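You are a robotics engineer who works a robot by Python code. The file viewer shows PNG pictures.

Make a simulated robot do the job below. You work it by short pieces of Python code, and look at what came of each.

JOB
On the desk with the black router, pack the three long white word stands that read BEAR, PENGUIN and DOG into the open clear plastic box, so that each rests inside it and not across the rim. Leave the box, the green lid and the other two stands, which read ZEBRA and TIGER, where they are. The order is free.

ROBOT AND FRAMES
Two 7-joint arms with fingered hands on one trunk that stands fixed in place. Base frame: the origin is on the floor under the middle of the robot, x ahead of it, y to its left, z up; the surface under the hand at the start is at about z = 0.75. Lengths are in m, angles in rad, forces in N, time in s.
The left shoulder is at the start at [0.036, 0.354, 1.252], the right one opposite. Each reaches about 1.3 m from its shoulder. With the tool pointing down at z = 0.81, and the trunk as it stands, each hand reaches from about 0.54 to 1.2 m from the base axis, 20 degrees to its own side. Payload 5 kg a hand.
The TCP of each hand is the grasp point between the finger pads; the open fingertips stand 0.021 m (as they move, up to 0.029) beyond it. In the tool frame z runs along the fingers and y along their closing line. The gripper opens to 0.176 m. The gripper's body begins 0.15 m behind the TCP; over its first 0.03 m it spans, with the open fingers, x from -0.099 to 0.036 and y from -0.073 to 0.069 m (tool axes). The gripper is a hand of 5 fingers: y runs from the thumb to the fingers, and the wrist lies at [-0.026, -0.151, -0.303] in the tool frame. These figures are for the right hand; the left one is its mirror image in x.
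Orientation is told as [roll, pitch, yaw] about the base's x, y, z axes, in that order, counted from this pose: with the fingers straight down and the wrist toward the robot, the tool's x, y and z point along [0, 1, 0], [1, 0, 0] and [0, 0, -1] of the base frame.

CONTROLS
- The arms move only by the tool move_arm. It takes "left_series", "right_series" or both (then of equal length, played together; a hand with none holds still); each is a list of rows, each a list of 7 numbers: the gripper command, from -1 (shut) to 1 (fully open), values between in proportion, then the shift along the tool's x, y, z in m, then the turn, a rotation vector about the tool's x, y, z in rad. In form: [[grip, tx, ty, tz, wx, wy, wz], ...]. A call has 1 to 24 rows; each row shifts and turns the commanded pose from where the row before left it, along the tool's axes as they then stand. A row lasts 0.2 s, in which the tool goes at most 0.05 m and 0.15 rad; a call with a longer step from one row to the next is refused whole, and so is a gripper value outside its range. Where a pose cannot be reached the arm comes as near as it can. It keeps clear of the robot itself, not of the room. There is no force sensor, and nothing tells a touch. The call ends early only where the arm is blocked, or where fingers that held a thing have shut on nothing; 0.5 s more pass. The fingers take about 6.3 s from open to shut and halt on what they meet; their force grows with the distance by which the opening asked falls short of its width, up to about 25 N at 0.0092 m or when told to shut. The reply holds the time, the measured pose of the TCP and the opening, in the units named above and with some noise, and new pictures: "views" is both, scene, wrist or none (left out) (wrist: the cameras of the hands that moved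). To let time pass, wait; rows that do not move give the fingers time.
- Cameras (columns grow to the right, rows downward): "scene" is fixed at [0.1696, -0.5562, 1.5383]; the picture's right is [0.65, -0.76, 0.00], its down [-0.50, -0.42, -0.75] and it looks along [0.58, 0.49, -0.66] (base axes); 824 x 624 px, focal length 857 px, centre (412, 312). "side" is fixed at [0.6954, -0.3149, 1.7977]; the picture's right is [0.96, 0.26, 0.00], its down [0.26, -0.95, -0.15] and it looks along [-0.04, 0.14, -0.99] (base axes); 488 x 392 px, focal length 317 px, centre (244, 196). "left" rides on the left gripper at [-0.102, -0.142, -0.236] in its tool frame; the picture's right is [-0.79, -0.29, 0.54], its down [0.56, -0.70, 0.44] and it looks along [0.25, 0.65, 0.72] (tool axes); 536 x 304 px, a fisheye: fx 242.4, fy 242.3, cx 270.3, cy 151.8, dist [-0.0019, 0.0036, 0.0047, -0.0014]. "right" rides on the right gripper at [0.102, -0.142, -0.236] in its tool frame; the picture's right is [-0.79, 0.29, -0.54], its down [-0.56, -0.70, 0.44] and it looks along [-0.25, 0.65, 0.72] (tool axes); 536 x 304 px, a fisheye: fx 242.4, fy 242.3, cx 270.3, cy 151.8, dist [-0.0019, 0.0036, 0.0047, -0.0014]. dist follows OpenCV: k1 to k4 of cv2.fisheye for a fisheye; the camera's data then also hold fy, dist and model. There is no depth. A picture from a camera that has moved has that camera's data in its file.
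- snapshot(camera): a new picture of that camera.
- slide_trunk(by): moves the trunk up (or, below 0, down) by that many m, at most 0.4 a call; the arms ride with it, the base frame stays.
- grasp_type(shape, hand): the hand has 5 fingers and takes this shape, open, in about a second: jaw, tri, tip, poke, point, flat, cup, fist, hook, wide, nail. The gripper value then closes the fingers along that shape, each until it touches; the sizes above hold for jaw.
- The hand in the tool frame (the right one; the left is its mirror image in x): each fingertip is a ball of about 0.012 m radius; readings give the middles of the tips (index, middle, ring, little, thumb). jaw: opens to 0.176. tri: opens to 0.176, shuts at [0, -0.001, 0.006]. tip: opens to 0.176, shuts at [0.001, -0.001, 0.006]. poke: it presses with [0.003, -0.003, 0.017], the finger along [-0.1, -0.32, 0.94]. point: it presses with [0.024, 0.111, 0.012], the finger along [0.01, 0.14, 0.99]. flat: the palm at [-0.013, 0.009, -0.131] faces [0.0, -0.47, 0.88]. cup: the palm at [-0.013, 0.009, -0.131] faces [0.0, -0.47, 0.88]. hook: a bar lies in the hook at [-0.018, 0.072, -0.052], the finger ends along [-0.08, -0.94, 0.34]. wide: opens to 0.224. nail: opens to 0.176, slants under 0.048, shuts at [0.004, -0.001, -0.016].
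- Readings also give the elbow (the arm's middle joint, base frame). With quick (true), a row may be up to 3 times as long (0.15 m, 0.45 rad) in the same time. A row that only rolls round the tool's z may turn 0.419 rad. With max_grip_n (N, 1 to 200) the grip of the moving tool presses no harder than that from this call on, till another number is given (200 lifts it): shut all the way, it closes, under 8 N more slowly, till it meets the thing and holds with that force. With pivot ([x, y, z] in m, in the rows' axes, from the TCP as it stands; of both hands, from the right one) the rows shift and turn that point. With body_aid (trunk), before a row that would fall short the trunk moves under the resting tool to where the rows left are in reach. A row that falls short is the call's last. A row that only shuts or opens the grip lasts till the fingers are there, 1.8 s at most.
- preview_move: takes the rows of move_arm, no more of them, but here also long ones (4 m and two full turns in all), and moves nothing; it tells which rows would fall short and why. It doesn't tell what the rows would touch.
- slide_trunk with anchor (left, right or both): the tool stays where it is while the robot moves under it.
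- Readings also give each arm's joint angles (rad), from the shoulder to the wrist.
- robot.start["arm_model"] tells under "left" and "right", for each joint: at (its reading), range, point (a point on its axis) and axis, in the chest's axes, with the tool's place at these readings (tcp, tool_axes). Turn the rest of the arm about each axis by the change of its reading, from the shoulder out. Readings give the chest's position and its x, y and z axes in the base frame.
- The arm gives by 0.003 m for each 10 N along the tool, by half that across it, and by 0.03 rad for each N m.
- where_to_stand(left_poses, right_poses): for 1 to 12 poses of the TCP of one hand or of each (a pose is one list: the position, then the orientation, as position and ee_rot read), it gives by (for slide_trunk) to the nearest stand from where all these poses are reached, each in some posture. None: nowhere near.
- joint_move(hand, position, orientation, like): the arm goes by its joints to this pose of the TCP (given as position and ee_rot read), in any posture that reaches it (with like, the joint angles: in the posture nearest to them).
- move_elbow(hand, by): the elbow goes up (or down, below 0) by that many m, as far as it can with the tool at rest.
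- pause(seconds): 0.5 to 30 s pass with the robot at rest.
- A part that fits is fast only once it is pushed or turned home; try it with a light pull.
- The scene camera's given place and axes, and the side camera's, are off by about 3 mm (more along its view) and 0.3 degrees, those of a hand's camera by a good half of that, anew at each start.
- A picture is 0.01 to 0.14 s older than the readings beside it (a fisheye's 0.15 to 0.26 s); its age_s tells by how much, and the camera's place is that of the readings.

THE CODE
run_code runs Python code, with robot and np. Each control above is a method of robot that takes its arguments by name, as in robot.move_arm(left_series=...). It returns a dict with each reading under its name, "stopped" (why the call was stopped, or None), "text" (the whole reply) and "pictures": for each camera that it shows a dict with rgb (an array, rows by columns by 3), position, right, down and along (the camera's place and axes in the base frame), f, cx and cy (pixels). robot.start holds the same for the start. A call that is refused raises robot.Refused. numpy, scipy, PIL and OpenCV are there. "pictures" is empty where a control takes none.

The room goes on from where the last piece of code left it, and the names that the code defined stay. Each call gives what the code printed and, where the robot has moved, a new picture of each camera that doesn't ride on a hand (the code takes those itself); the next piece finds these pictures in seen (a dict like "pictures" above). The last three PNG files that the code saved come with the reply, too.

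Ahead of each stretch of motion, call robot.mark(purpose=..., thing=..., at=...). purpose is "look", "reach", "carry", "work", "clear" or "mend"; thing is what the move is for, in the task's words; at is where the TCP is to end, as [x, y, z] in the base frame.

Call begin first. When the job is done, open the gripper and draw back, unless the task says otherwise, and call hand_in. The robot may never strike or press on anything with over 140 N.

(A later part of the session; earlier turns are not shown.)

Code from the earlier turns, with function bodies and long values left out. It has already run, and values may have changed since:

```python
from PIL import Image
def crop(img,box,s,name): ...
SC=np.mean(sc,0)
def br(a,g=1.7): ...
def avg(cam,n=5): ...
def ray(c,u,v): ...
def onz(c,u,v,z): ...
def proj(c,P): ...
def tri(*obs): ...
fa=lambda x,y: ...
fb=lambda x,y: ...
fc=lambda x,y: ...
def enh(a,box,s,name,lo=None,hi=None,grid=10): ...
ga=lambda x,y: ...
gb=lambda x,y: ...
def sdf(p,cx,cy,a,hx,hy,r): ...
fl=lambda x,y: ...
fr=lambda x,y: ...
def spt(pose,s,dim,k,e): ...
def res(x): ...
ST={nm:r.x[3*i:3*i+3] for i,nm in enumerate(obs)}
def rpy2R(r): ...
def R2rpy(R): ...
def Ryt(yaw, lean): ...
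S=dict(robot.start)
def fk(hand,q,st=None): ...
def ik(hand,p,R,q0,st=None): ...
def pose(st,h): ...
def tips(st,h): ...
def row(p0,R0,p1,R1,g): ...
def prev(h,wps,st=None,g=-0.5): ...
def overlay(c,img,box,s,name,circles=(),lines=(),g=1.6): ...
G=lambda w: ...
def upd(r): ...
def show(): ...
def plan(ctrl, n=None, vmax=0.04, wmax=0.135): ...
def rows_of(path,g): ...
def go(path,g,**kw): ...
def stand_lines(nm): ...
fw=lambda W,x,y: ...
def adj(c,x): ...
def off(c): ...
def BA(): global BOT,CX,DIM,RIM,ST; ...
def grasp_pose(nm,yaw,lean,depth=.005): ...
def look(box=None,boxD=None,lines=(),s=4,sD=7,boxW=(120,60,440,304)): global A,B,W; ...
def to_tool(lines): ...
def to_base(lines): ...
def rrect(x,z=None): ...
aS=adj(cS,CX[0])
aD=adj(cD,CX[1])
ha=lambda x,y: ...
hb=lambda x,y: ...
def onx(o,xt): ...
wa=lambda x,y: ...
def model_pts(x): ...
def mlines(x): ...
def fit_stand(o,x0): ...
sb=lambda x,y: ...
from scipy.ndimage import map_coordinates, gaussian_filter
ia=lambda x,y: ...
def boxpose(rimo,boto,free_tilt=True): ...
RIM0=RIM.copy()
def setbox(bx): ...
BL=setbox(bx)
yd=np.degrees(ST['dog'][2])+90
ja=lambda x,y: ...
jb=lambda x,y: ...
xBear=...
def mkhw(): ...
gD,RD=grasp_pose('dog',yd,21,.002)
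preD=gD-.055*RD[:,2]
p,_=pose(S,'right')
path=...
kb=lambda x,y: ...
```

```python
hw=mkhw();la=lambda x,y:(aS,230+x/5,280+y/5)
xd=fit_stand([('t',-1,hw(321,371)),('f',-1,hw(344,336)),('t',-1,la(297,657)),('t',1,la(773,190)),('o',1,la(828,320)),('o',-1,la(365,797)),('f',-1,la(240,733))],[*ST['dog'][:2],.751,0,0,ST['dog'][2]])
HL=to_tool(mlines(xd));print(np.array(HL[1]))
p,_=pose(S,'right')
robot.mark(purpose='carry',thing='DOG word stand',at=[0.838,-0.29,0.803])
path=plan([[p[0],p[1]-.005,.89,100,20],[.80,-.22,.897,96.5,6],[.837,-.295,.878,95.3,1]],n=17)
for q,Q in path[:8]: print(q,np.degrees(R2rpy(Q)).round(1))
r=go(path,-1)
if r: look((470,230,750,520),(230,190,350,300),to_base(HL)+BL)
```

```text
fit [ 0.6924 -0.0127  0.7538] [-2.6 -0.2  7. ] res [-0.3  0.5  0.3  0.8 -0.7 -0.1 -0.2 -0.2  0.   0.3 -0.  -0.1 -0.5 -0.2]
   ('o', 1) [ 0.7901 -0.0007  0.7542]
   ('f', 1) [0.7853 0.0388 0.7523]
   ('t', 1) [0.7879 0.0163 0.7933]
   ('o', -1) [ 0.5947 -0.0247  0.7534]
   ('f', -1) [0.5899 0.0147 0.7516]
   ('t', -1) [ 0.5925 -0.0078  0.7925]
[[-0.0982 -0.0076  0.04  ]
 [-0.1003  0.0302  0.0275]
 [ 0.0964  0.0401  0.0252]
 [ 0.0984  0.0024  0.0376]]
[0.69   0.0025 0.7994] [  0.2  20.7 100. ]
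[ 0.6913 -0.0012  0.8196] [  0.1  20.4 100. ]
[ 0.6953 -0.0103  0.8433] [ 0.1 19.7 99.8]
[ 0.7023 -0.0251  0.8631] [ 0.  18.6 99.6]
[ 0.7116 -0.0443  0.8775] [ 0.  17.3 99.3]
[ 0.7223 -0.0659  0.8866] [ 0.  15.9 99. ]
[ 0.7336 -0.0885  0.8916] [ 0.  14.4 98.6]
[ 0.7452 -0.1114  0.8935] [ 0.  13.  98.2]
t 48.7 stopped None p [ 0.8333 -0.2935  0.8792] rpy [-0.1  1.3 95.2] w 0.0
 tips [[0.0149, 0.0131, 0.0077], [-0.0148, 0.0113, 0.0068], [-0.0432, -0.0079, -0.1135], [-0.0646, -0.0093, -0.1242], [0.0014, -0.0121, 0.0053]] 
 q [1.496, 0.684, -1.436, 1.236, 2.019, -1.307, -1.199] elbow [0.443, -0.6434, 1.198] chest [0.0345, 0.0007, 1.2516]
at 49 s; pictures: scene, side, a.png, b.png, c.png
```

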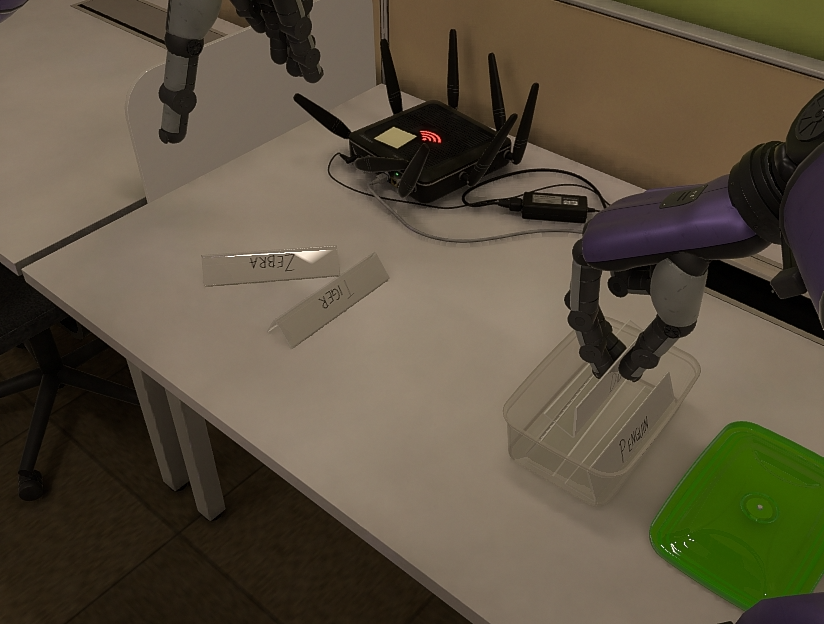

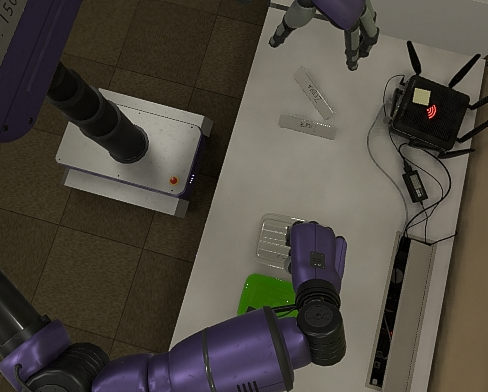

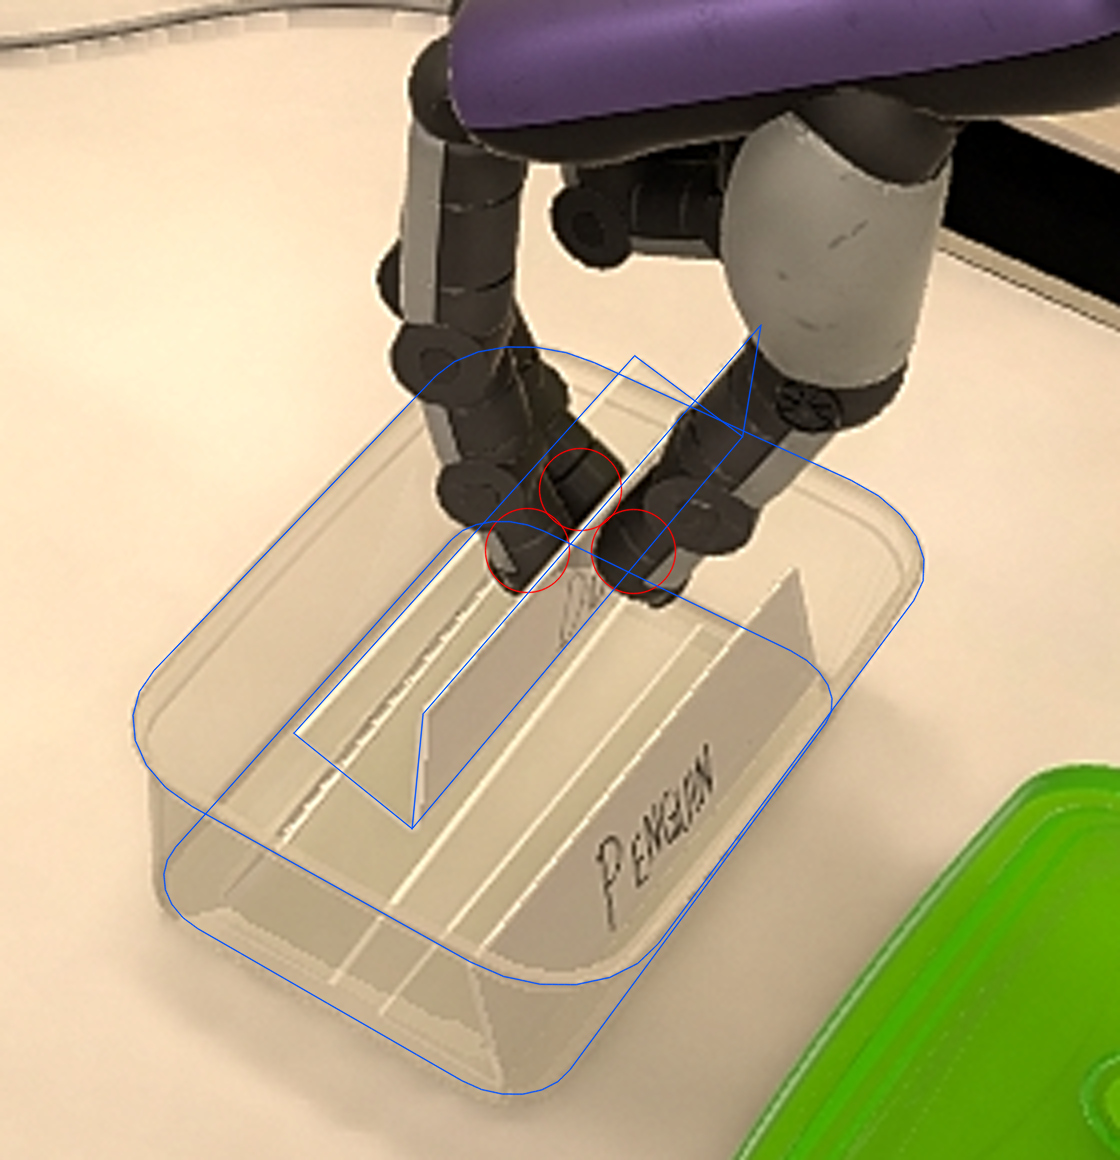

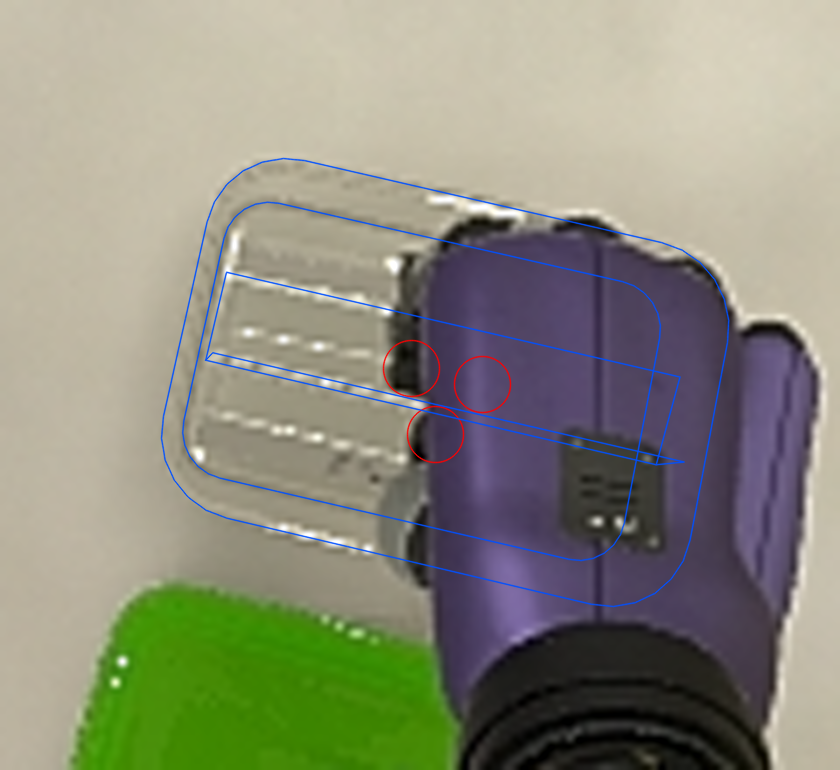

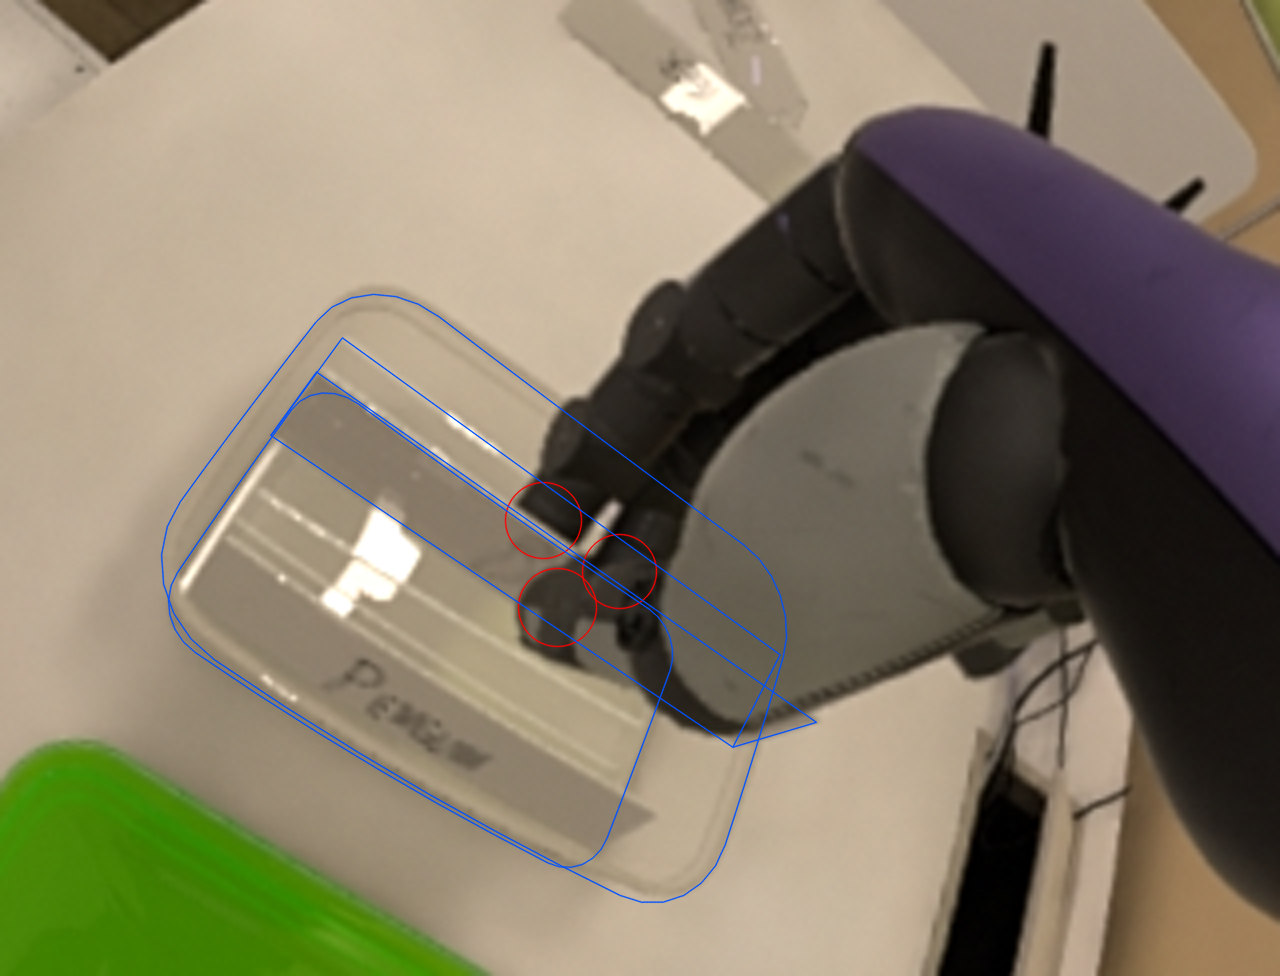

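```python
hw=mkhw();p,R=pose(S,'right');print('cam in tool',R.T@(W['position']-p))
xPen=fit_stand([('t',1,ha(795,566)),('t',-1,ha(470,960)),('f',1,ha(702,625)),('f',-1,ha(379,1016)),('o',-1,ha(503,1086)),('t',1,hw(657,815)),('t',-1,hw(228,536)),('f',1,hw(620,773)),('f',-1,hw(240,522)),('t',-1,hb(208,411))],[.84,-.335,.755,0,0,.04])
xDog=fit_stand([('t',-1,ha(424,711)),('o',-1,ha(414,829)),('f',-1,ha(293,735)),('f',1,ha(637,357)),('t',-1,hw(321,371)),('f',-1,hw(344,336)),('o',-1,hw(273,436))],[.835,-.297,.84,.3,0,.04])
HL=to_tool(mlines(xDog));print(np.array(HL[1]),np.array(HL[0]))
# 2D clearances (tool y, up)
caps={'thumb':[((-.0135,-.0055),.0145),((-.028,.033),.016)],'mid':[((.012,-.007),.0125),((.0365,.010),.0125),((.064,.052),.014)]}
def clear(y,z,lean,op=0,pe=(-.3195,.794),be=(-.2535,.795)):
    a=np.radians(lean);M=np.array([[np.cos(a),np.sin(a)],[-np.sin(a),np.cos(a)]]);o={}
    for k,q,s in(('thumb',pe,-1),('mid',be,1)):
        d=9
        for (c0,r0),(c1,r1) in zip(caps[k],caps[k][1:]):
            for t in np.linspace(0,1,30):
                c=M@(np.array(c0)*(1-t)+np.array(c1)*t+[s*op/2,0])+[y,z]
                d=min(d,np.linalg.norm(c-q)-(r0*(1-t)+r1*t)-.001)
        o[k]=round(d*1000,1)
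    o['foot']=(M@[.0355,-.0265]+[y,z]).round(4);o['fold']=(M@[-.0026,-.039]+[y,z]).round(4)
    return o
for z in(.825,.815,.808,.804,.801):
    for y in(-.296,-.292,-.289,-.287):
        print(z,y,clear(y,z,1),clear(y,z,-4,.007))
```

```text
cam in tool [ 0.1013 -0.1433 -0.2354]
fit [ 0.8421 -0.3347  0.7543] [-2.4  0.1  1.6] res [-0.8 -0.3 -0.5  0.5 -0.4 -0.3 -0.2 -0.8 -0.2 -1.2 -0.3  0.7 -0.8  1.
 -0.3  1.2 -1.3  0.6 -0.1 -0.4]
   ('o', 1) [ 0.9405 -0.3319  0.7541]
   ('f', 1) [ 0.9394 -0.2922  0.7524]
   ('t', 1) [ 0.9401 -0.315   0.7932]
   ('o', -1) [ 0.7437 -0.3375  0.7545]
   ('f', -1) [ 0.7426 -0.2978  0.7528]
   ('t', -1) [ 0.7433 -0.3206  0.7937]
fit [ 0.8339 -0.2973  0.8406] [16.   0.7  2.2] res [-0.4  0.  -0.2 -0.4  0.4 -0.6 -0.2  0.1 -0.5  0.  -0.1  0.7 -0.3 -0. ]
   ('o', 1) [ 0.9322 -0.2936  0.8394]
   ('f', 1) [ 0.9309 -0.2554  0.8503]
   ('t', 1) [ 0.9326 -0.2899  0.8819]
   ('o', -1) [ 0.7355 -0.301   0.8418]
   ('f', -1) [ 0.7342 -0.2628  0.8528]
   ('t', -1) [ 0.7359 -0.2973  0.8843]
[[-0.0985 -0.0082  0.0401]
 [-0.1007  0.0297  0.0283]
 [ 0.0959  0.0402  0.0254]
 [ 0.0981  0.0023  0.0373]] [[-0.0993 -0.0055 -0.0025]
 [ 0.0973  0.005  -0.0053]
 [ 0.0981  0.0023  0.0373]
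 [-0.0985 -0.0082  0.0401]
 [-0.0993 -0.0055 -0.0025]]
0.825 -0.296 {'thumb': np.float64(12.1), 'mid': np.float64(22.5), 'foot': array([-0.261 ,  0.7979]), 'fold': array([-0.2993,  0.7861])} {'thumb': np.float64(9.8), 'mid': np.float64(21.9), 'foot': array([-0.2587,  0.801 ]), 'fold': array([-0.2959,  0.7859])}
0.825 -0.292 {'thumb': np.float64(13.8), 'mid': np.float64(20.2), 'foot': array([-0.257 ,  0.7979]), 'fold': array([-0.2953,  0.7861])} {'thumb': np.float64(11.2), 'mid': np.float64(19.4), 'foot': array([-0.2547,  0.801 ]), 'fold': array([-0.2919,  0.7859])}
0.825 -0.289 {'thumb': np.float64(15.3), 'mid': np.float64(18.6), 'foot': array([-0.254 ,  0.7979]), 'fold': array([-0.2923,  0.7861])} {'thumb': np.float64(12.5), 'mid': np.float64(17.5), 'foot': array([-0.2517,  0.801 ]), 'fold': array([-0.2889,  0.7859])}
0.825 -0.287 {'thumb': np.float64(16.4), 'mid': np.float64(17.5), 'foot': array([-0.252 ,  0.7979]), 'fold': array([-0.2903,  0.7861])} {'thumb': np.float64(13.6), 'mid': np.float64(16.3), 'foot': array([-0.2497,  0.801 ]), 'fold': array([-0.2869,  0.7859])}
0.815 -0.296 {'thumb': np.float64(3.1), 'mid': np.float64(14.2), 'foot': array([-0.261 ,  0.7879]), 'fold': array([-0.2993,  0.7761])} {'thumb': np.float64(0.4), 'mid': np.float64(14.1), 'foot': array([-0.2587,  0.791 ]), 'fold': array([-0.2959,  0.7759])}
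0.815 -0.292 {'thumb': np.float64(5.5), 'mid': np.float64(11.9), 'foot': array([-0.257 ,  0.7879]), 'fold': array([-0.2953,  0.7761])} {'thumb': np.float64(2.5), 'mid': np.float64(11.6), 'foot': array([-0.2547,  0.791 ]), 'fold': array([-0.2919,  0.7759])}
0.815 -0.289 {'thumb': np.float64(7.6), 'mid': np.float64(10.3), 'foot': array([-0.254 ,  0.7879]), 'fold': array([-0.2923,  0.7761])} {'thumb': np.float64(4.5), 'mid': np.float64(9.7), 'foot': array([-0.2517,  0.791 ]), 'fold': array([-0.2889,  0.7759])}
0.815 -0.287 {'thumb': np.float64(9.1), 'mid': np.float64(9.2), 'foot': array([-0.252 ,  0.7879]), 'fold': array([-0.2903,  0.7761])} {'thumb': np.float64(5.9), 'mid': np.float64(8.5), 'foot': array([-0.2497,  0.791 ]), 'fold': array([-0.2869,  0.7759])}
0.808 -0.296 {'thumb': np.float64(-2.3), 'mid': np.float64(8.3), 'foot': array([-0.261 ,  0.7809]), 'fold': array([-0.2993,  0.7691])} {'thumb': np.float64(-5.4), 'mid': np.float64(8.7), 'foot': array([-0.2587,  0.784 ]), 'fold': array([-0.2959,  0.7689])}
0.808 -0.292 {'thumb': np.float64(0.9), 'mid': np.float64(6.1), 'foot': array([-0.257 ,  0.7809]), 'fold': array([-0.2953,  0.7691])} {'thumb': np.float64(-2.3), 'mid': np.float64(6.2), 'foot': array([-0.2547,  0.784 ]), 'fold': array([-0.2919,  0.7689])}
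0.808 -0.289 {'thumb': np.float64(3.5), 'mid': np.float64(4.4), 'foot': array([-0.254 ,  0.7809]), 'fold': array([-0.2923,  0.7691])} {'thumb': np.float64(0.2), 'mid': np.float64(4.3), 'foot': array([-0.2517,  0.784 ]), 'fold': array([-0.2889,  0.7689])}
0.808 -0.287 {'thumb': np.float64(5.3), 'mid': np.float64(3.3), 'foot': array([-0.252 ,  0.7809]), 'fold': array([-0.2903,  0.7691])} {'thumb': np.float64(2.0), 'mid': np.float64(3.0), 'foot': array([-0.2497,  0.784 ]), 'fold': array([-0.2869,  0.7689])}
0.804 -0.296 {'thumb': np.float64(-4.5), 'mid': np.float64(5.0), 'foot': array([-0.261 ,  0.7769]), 'fold': array([-0.2993,  0.7651])} {'thumb': np.float64(-7.8), 'mid': np.float64(5.5), 'foot': array([-0.2587,  0.78  ]), 'fold': array([-0.2959,  0.7649])}
0.804 -0.292 {'thumb': np.float64(-0.8), 'mid': np.float64(2.8), 'foot': array([-0.257 ,  0.7769]), 'fold': array([-0.2953,  0.7651])} {'thumb': np.float64(-4.2), 'mid': np.float64(3.0), 'foot': array([-0.2547,  0.78  ]), 'fold': array([-0.2919,  0.7649])}
0.804 -0.289 {'thumb': np.float64(2.0), 'mid': np.float64(1.1), 'foot': array([-0.254 ,  0.7769]), 'fold': array([-0.2923,  0.7651])} {'thumb': np.float64(-1.6), 'mid': np.float64(1.2), 'foot': array([-0.2517,  0.78  ]), 'fold': array([-0.2889,  0.7649])}
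0.804 -0.287 {'thumb': np.float64(3.8), 'mid': np.float64(0.0), 'foot': array([-0.252 ,  0.7769]), 'fold': array([-0.2903,  0.7651])} {'thumb': np.float64(0.2), 'mid': np.float64(-0.1), 'foot': array([-0.2497,  0.78  ]), 'fold': array([-0.2869,  0.7649])}
0.801 -0.296 {'thumb': np.float64(-5.6), 'mid': np.float64(2.5), 'foot': array([-0.261 ,  0.7739]), 'fold': array([-0.2993,  0.7621])} {'thumb': np.float64(-9.2), 'mid': np.float64(3.2), 'foot': array([-0.2587,  0.777 ]), 'fold': array([-0.2959,  0.7619])}
0.801 -0.292 {'thumb': np.float64(-1.9), 'mid': np.float64(0.3), 'foot': array([-0.257 ,  0.7739]), 'fold': array([-0.2953,  0.7621])} {'thumb': np.float64(-5.6), 'mid': np.float64(0.7), 'foot': array([-0.2547,  0.777 ]), 'fold': array([-0.2919,  0.7619])}
0.801 -0.289 {'thumb': np.float64(0.9), 'mid': np.float64(-1.4), 'foot': array([-0.254 ,  0.7739]), 'fold': array([-0.2923,  0.7621])} {'thumb': np.float64(-2.9), 'mid': np.float64(-1.2), 'foot': array([-0.2517,  0.777 ]), 'fold': array([-0.2889,  0.7619])}
0.801 -0.287 {'thumb': np.float64(2.7), 'mid': np.float64(-2.5), 'foot': array([-0.252 ,  0.7739]), 'fold': array([-0.2903,  0.7621])} {'thumb': np.float64(-1.1), 'mid': np.float64(-2.4), 'foot': array([-0.2497,  0.777 ]), 'fold': array([-0.2869,  0.7619])}
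at 49 s; pictures: none, as the robot has not moved
```

```python
wp=[(.8345,-.294,.871,1.3),(.8365,-.295,.855,1.3),(.838,-.2958,.839,1.3),(.838,-.2958,.827,1.3),(.838,-.295,.819,1),(.838,-.2925,.813,0),(.838,-.2895,.808,-1),(.838,-.2878,.8045,-2)]
path=[(np.array(w[:3]),Ryt(95.7,w[3])) for w in wp]
r=go(path,-1)
if r: look((470,270,750,520),None,to_base(HL)+BL+[mlines(xPen)[0][:2],mlines(xBear)[0][:2]])
```

```text
t 50.6 stopped None p [ 0.8406 -0.2904  0.8059] rpy [-0.3 -1.8 95.4] w 0.0
 tips [[0.0149, 0.0131, 0.0077], [-0.0148, 0.0113, 0.0068], [-0.0432, -0.0079, -0.1135], [-0.0646, -0.0093, -0.1242], [0.0014, -0.0121, 0.0053]] 
 q [1.391, 0.66, -1.415, 1.157, 2.039, -1.255, -1.312] elbow [0.443, -0.6319, 1.1571] chest [0.0347, 0.0006, 1.2529]
at 51 s; pictures: scene, side, a.png, c.png
```

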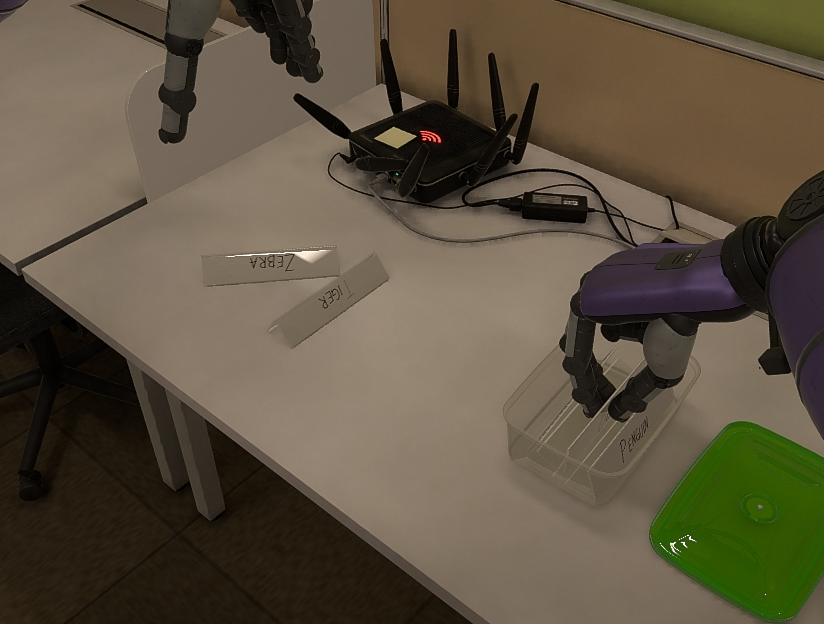

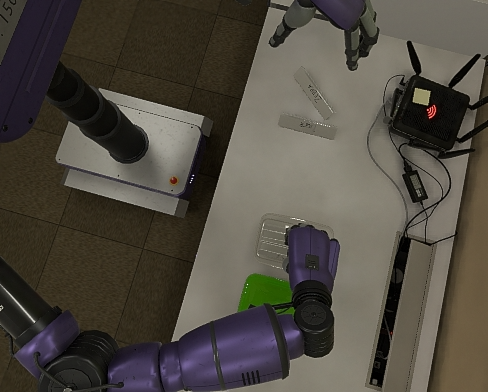

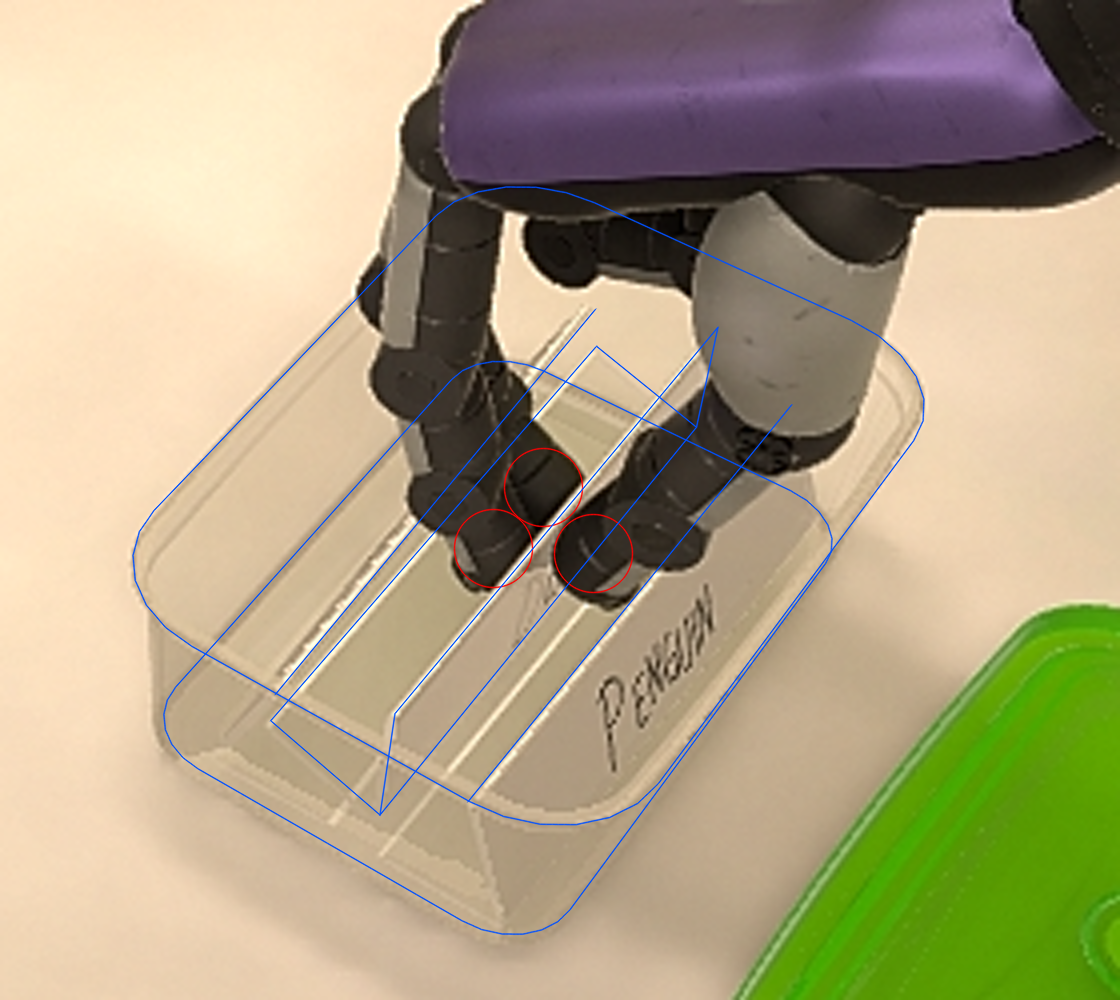

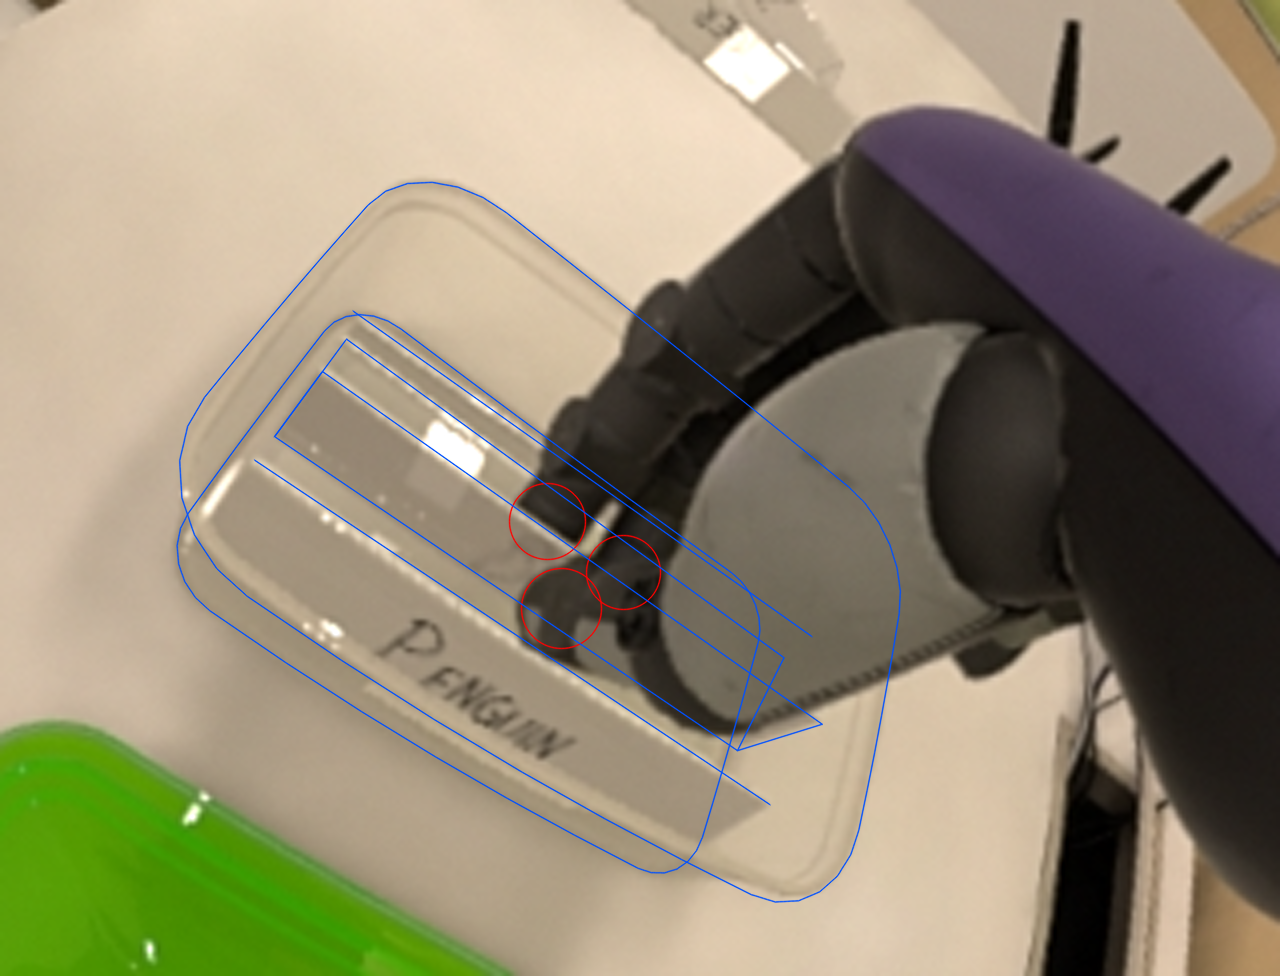

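```python
r=go([(np.array([.8398,-.2886,.8038]),Ryt(95.5,-1.8)),(np.array([.8392,-.2872,.802]),Ryt(95.5,-1.8))],-1)
robot.mark(purpose='clear',thing='DOG word stand',at=[0.80,-0.46,1.0])
r=upd(robot.move_arm(right_series=[[G(.008),0,0,0,0,0,0]]));show()
look((470,270,750,520),None,BL)
```

```text
t 51.5 stopped None p [ 0.8384 -0.2864  0.8006] rpy [ 0.2 -2.2 95.3] w 0.0
 tips [[0.0149, 0.0131, 0.0077], [-0.0148, 0.0113, 0.0068], [-0.0434, -0.0069, -0.1153], [-0.0646, -0.0093, -0.1242], [0.0009, -0.0121, 0.0059]] 
 q [1.382, 0.651, -1.412, 1.148, 2.042, -1.253, -1.316] elbow [0.4427, -0.6284, 1.1518] chest [0.0347, 0.0007, 1.2529]
t 52.7 stopped None p [ 0.8384 -0.2864  0.8005] rpy [ 0.2 -2.3 95.3] w 0.0064
 tips [[0.0148, 0.0154, 0.0074], [-0.0148, 0.0159, 0.0067], [-0.0428, -0.0062, -0.1156], [-0.0653, -0.0091, -0.1238], [-0.0001, -0.0174, 0.0052]] 
 q [1.382, 0.651, -1.412, 1.148, 2.042, -1.253, -1.316] elbow [0.4427, -0.6284, 1.1518] chest [0.0347, 0.0007, 1.2529]
at 53 s; pictures: scene, side, a.png, c.png
```

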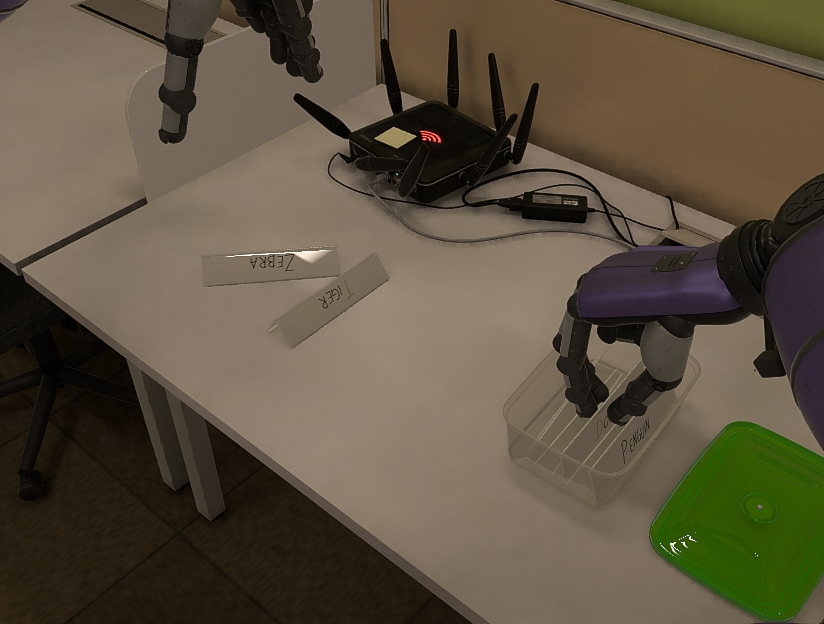

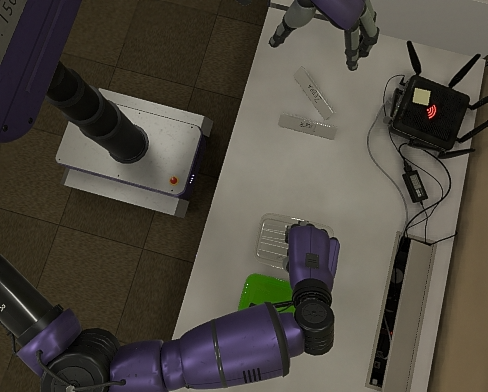

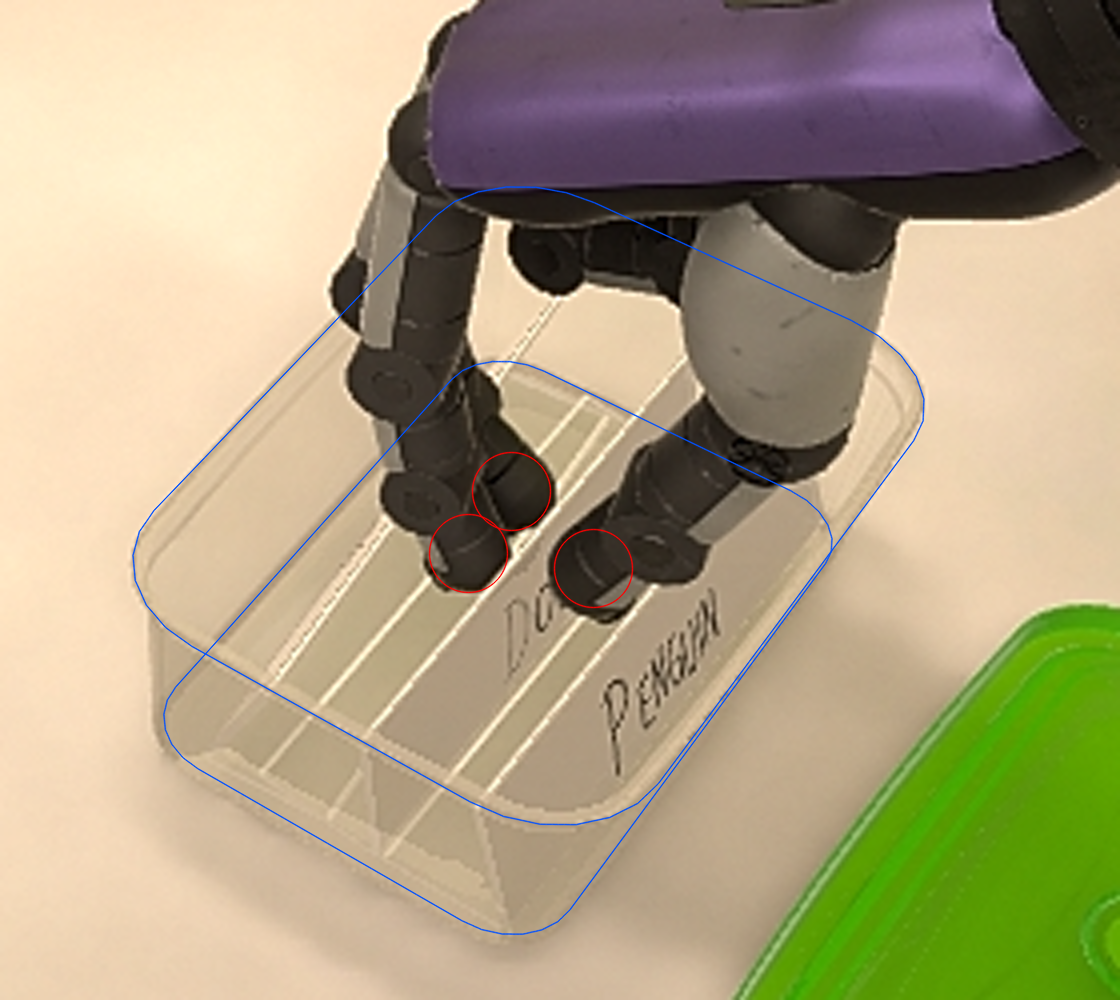

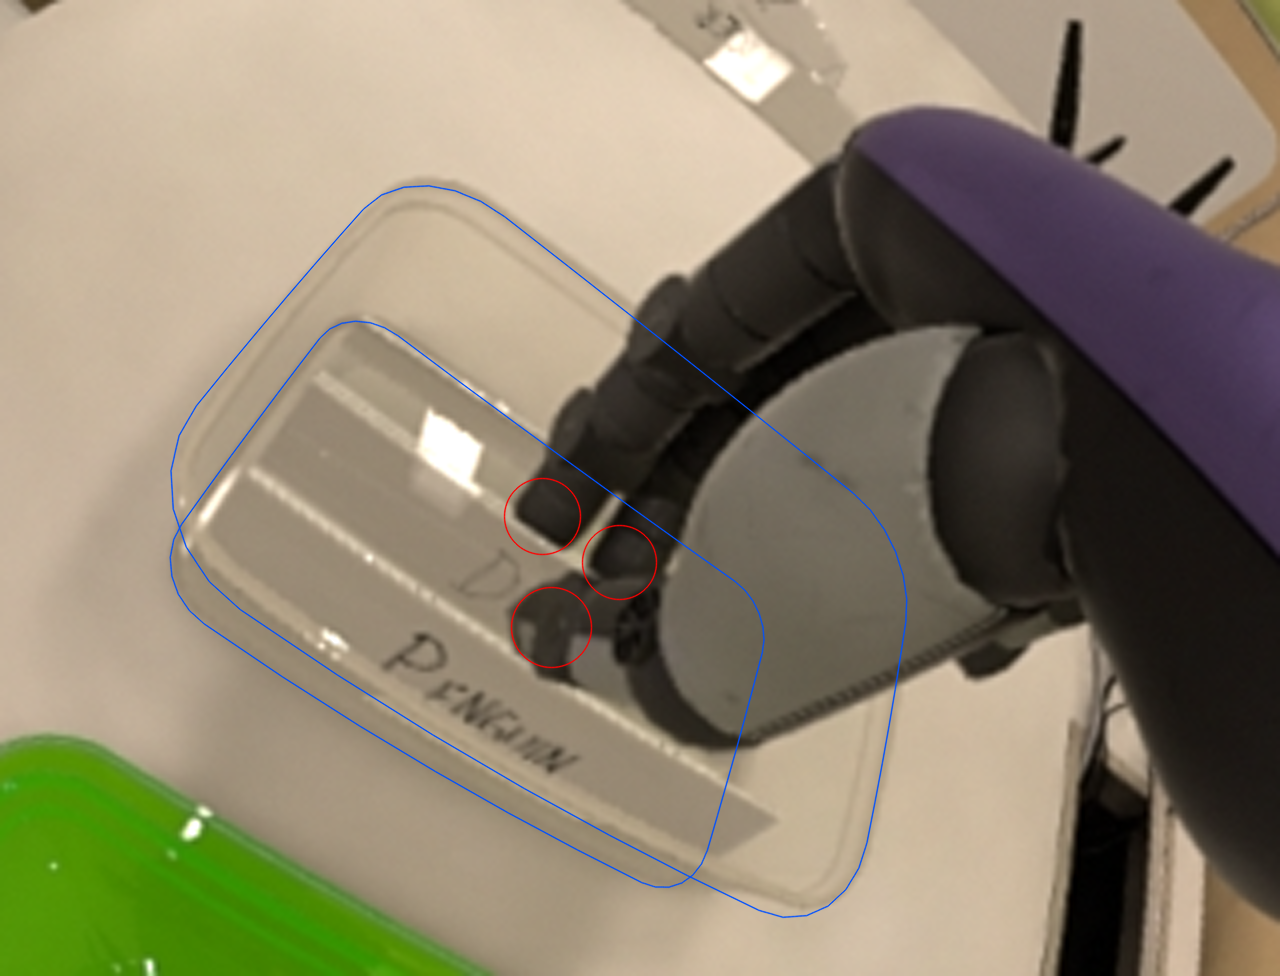

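```python
p,_=pose(S,'right')
path=plan([[p[0],p[1],p[2]+.07,95.3,-2],[p[0],p[1]-.01,.96,93,-2],[.80,-.46,1.0,70,-2]],n=24)
g=[G(.008) if q[2]<.85 else 1. for q,Q in path]
r=go(path,g)
look((470,270,750,520),(230,190,350,300),[],boxW=(40,40,360,304))
```

```text
t 57.9 stopped None p [ 0.801  -0.458   1.0008] rpy [-0.3 -1.9 70.3] w 0.1684
 tips [[0.0149, 0.0998, 0.0067], [-0.0156, 0.0996, 0.0073], [-0.0439, -0.0124, -0.0968], [-0.0638, -0.0137, -0.1086], [0.0002, -0.1024, 0.0031]] 
 q [1.578, 1.044, -1.367, 1.463, 2.021, -1.241, -0.869] elbow [0.3164, -0.7677, 1.2429] chest [0.0346, 0.0007, 1.2525]
at 63 s; pictures: scene, side, a.png, b.png, c.png
```

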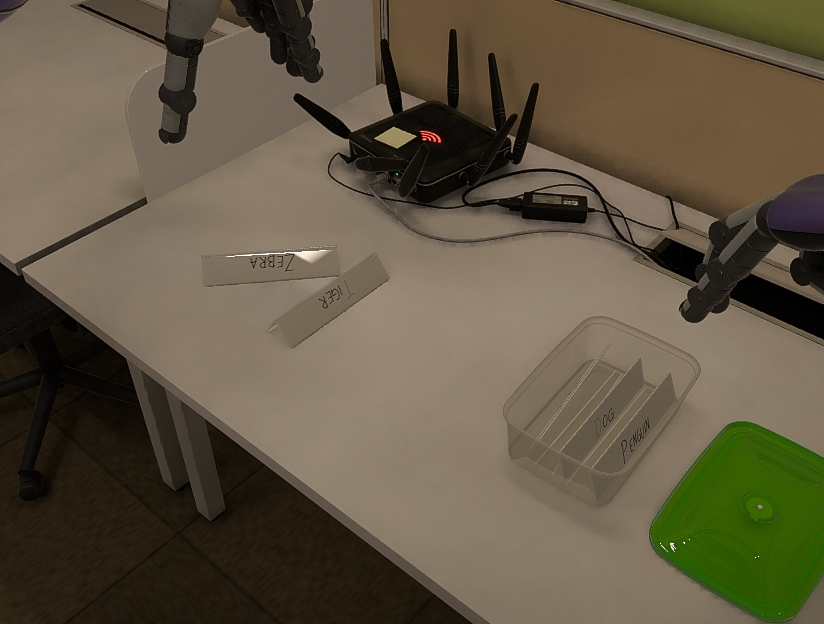

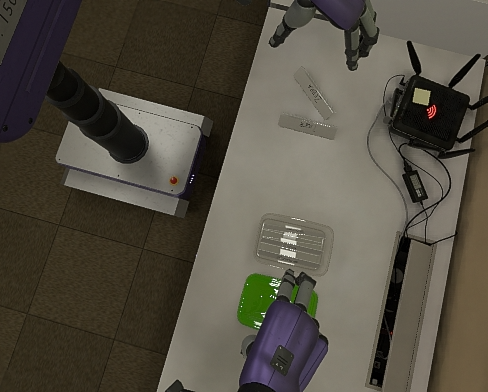

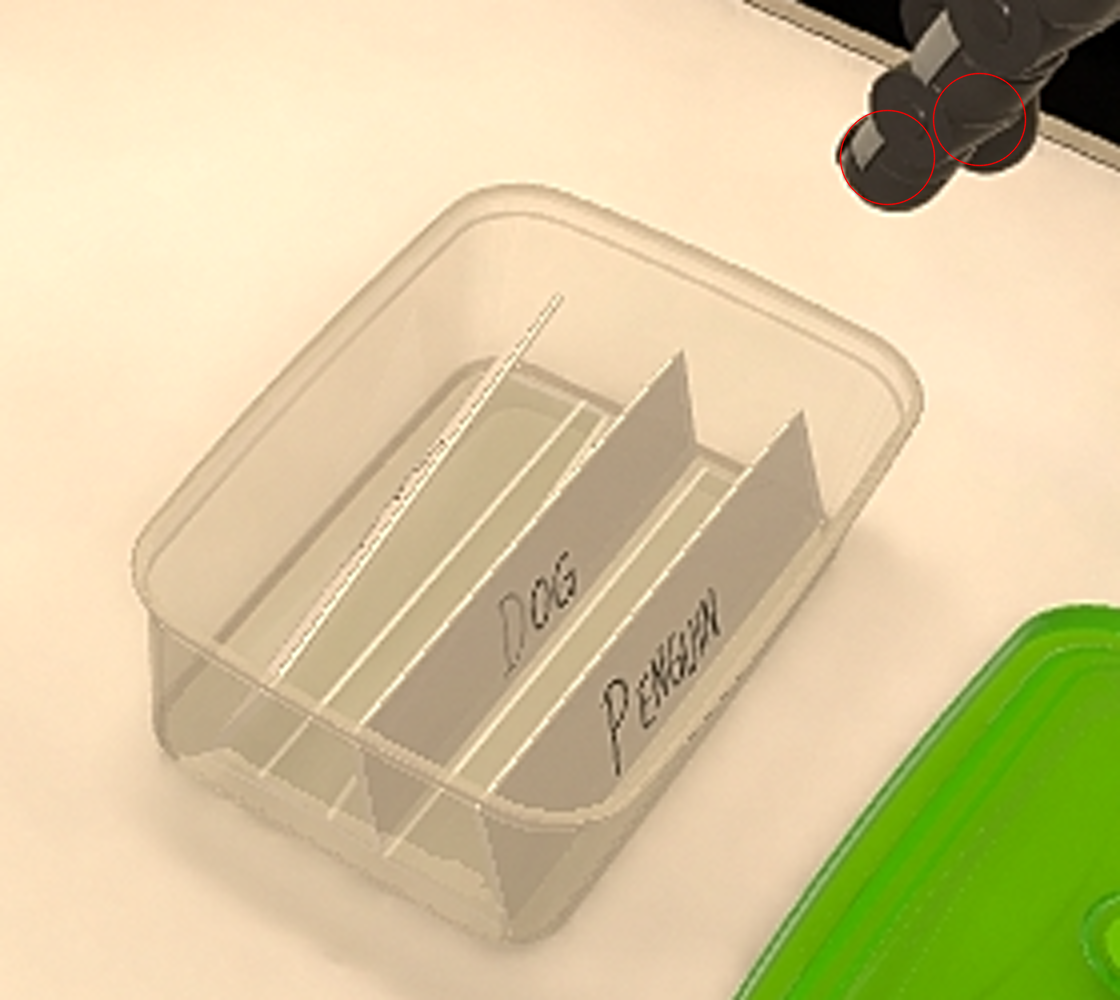

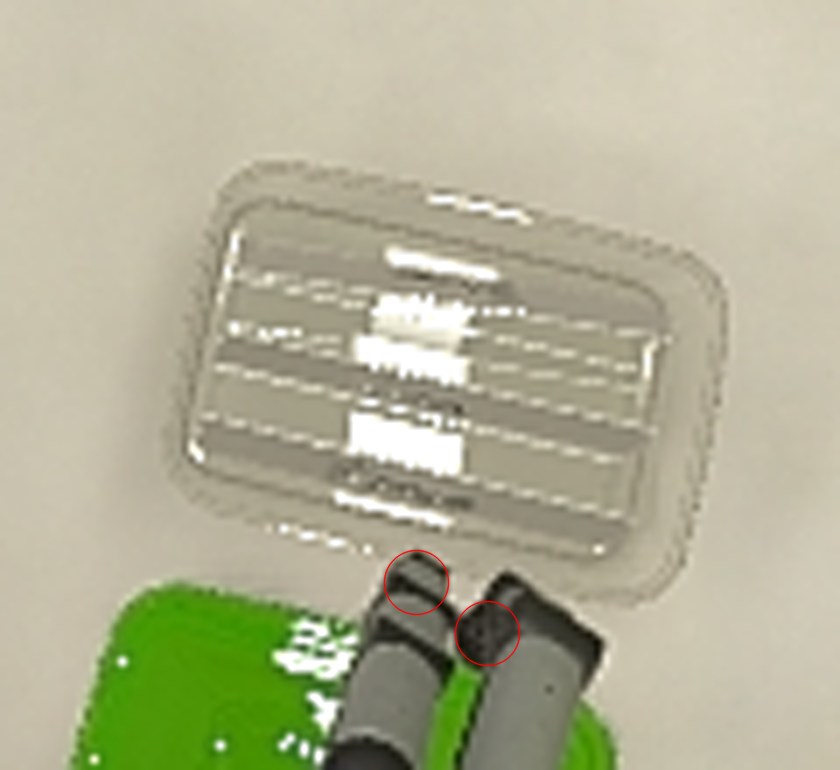

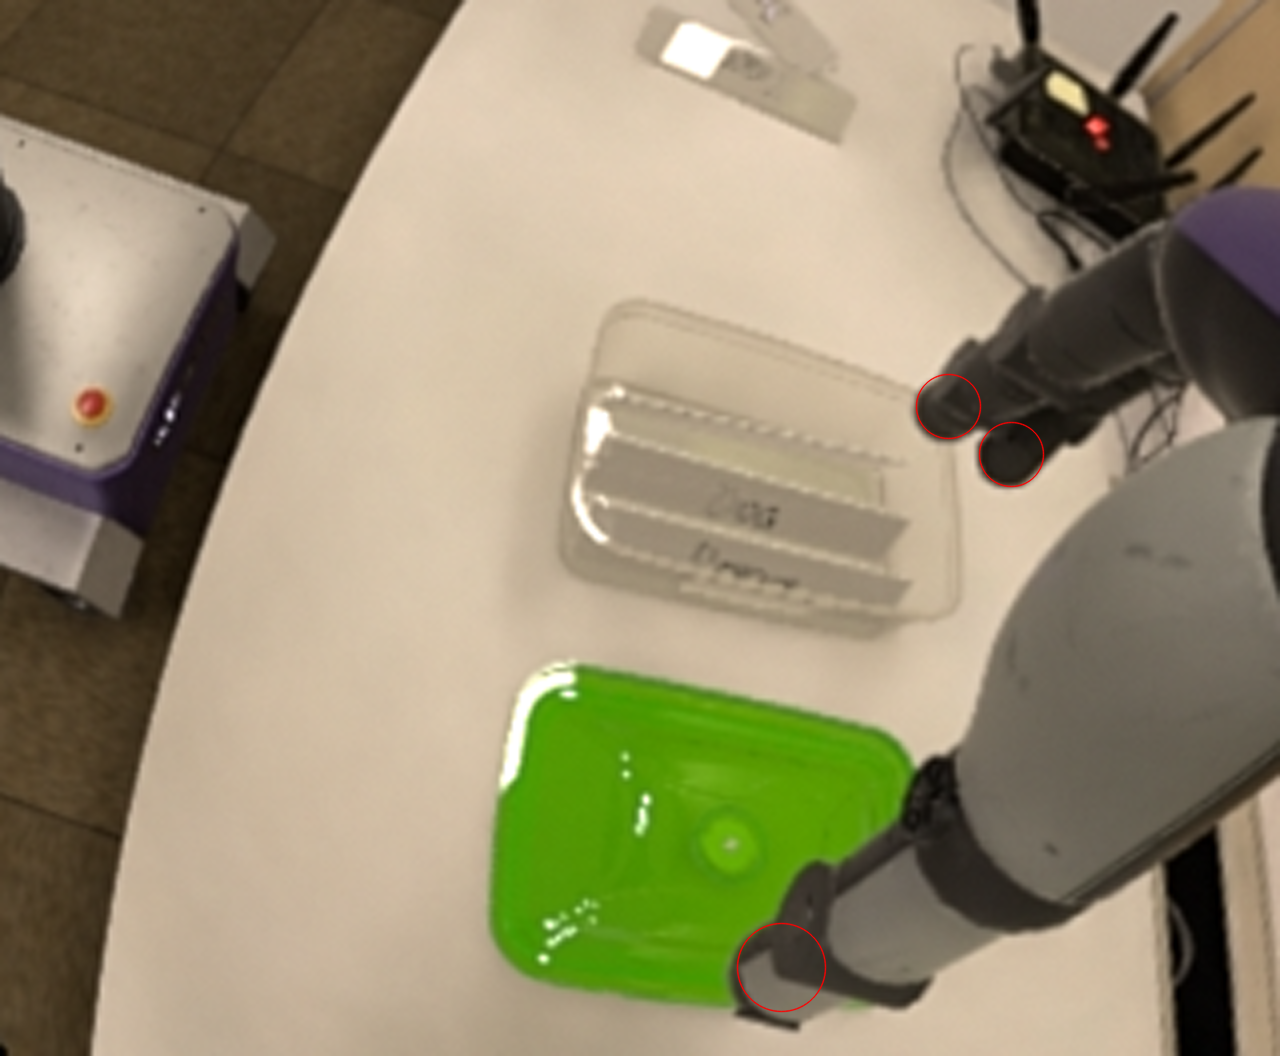

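```python
aW=adj(W,CX[3]);mw=lambda x,y:(aW,40+x/4-.5,40+y/4-.5)
for nm,o in {'bear far':(ia(561,294),mw(906,463)),'dog far':(ia(681,348),mw(911,519)),'peng far':(ia(802,408),mw(913,580)),'dog near':(ia(356,727),hb(225,326)),'peng near':(ia(478,803),hb(203,415)),'bear near':(ia(270,683),hb(235,274))}.items():
    print(nm,tri(*o))
print('rim z',RIM0[6])
Aa=avg('scene',4)['rgb'];r=robot.snapshot(camera='scene');print(r['text'][:200])
def dif(a,b):
    a=gaussian_filter(a.mean(2),.7);b=gaussian_filter(b.mean(2),.7)
    return np.clip(128+5*(a*np.median(b)/np.median(a)-b),0,255).astype(np.uint8)
Image.fromarray(dif(Aa,A['rgb'])).save('a.png')
Image.fromarray(dif(Aa,SC)).save('b.png')
```

```text
bear far (array([ 0.9303, -0.2388,  0.7993]), [0.0009, 0.0009])
dog far (array([ 0.9321, -0.2797,  0.801 ]), [0.0001, 0.0001])
peng far (array([ 0.9335, -0.3203,  0.8005]), [0.0002, 0.0002])
dog near (array([ 0.7417, -0.2839,  0.7984]), [0.0008, 0.0008])
peng near (array([ 0.742 , -0.324 ,  0.7972]), [0.0001, 0.0001])
bear near (array([ 0.7393, -0.2588,  0.7994]), [0.0009, 0.0009])
rim z 0.8185930536100897
taken
at 68 s; pictures: a.png, b.png
```

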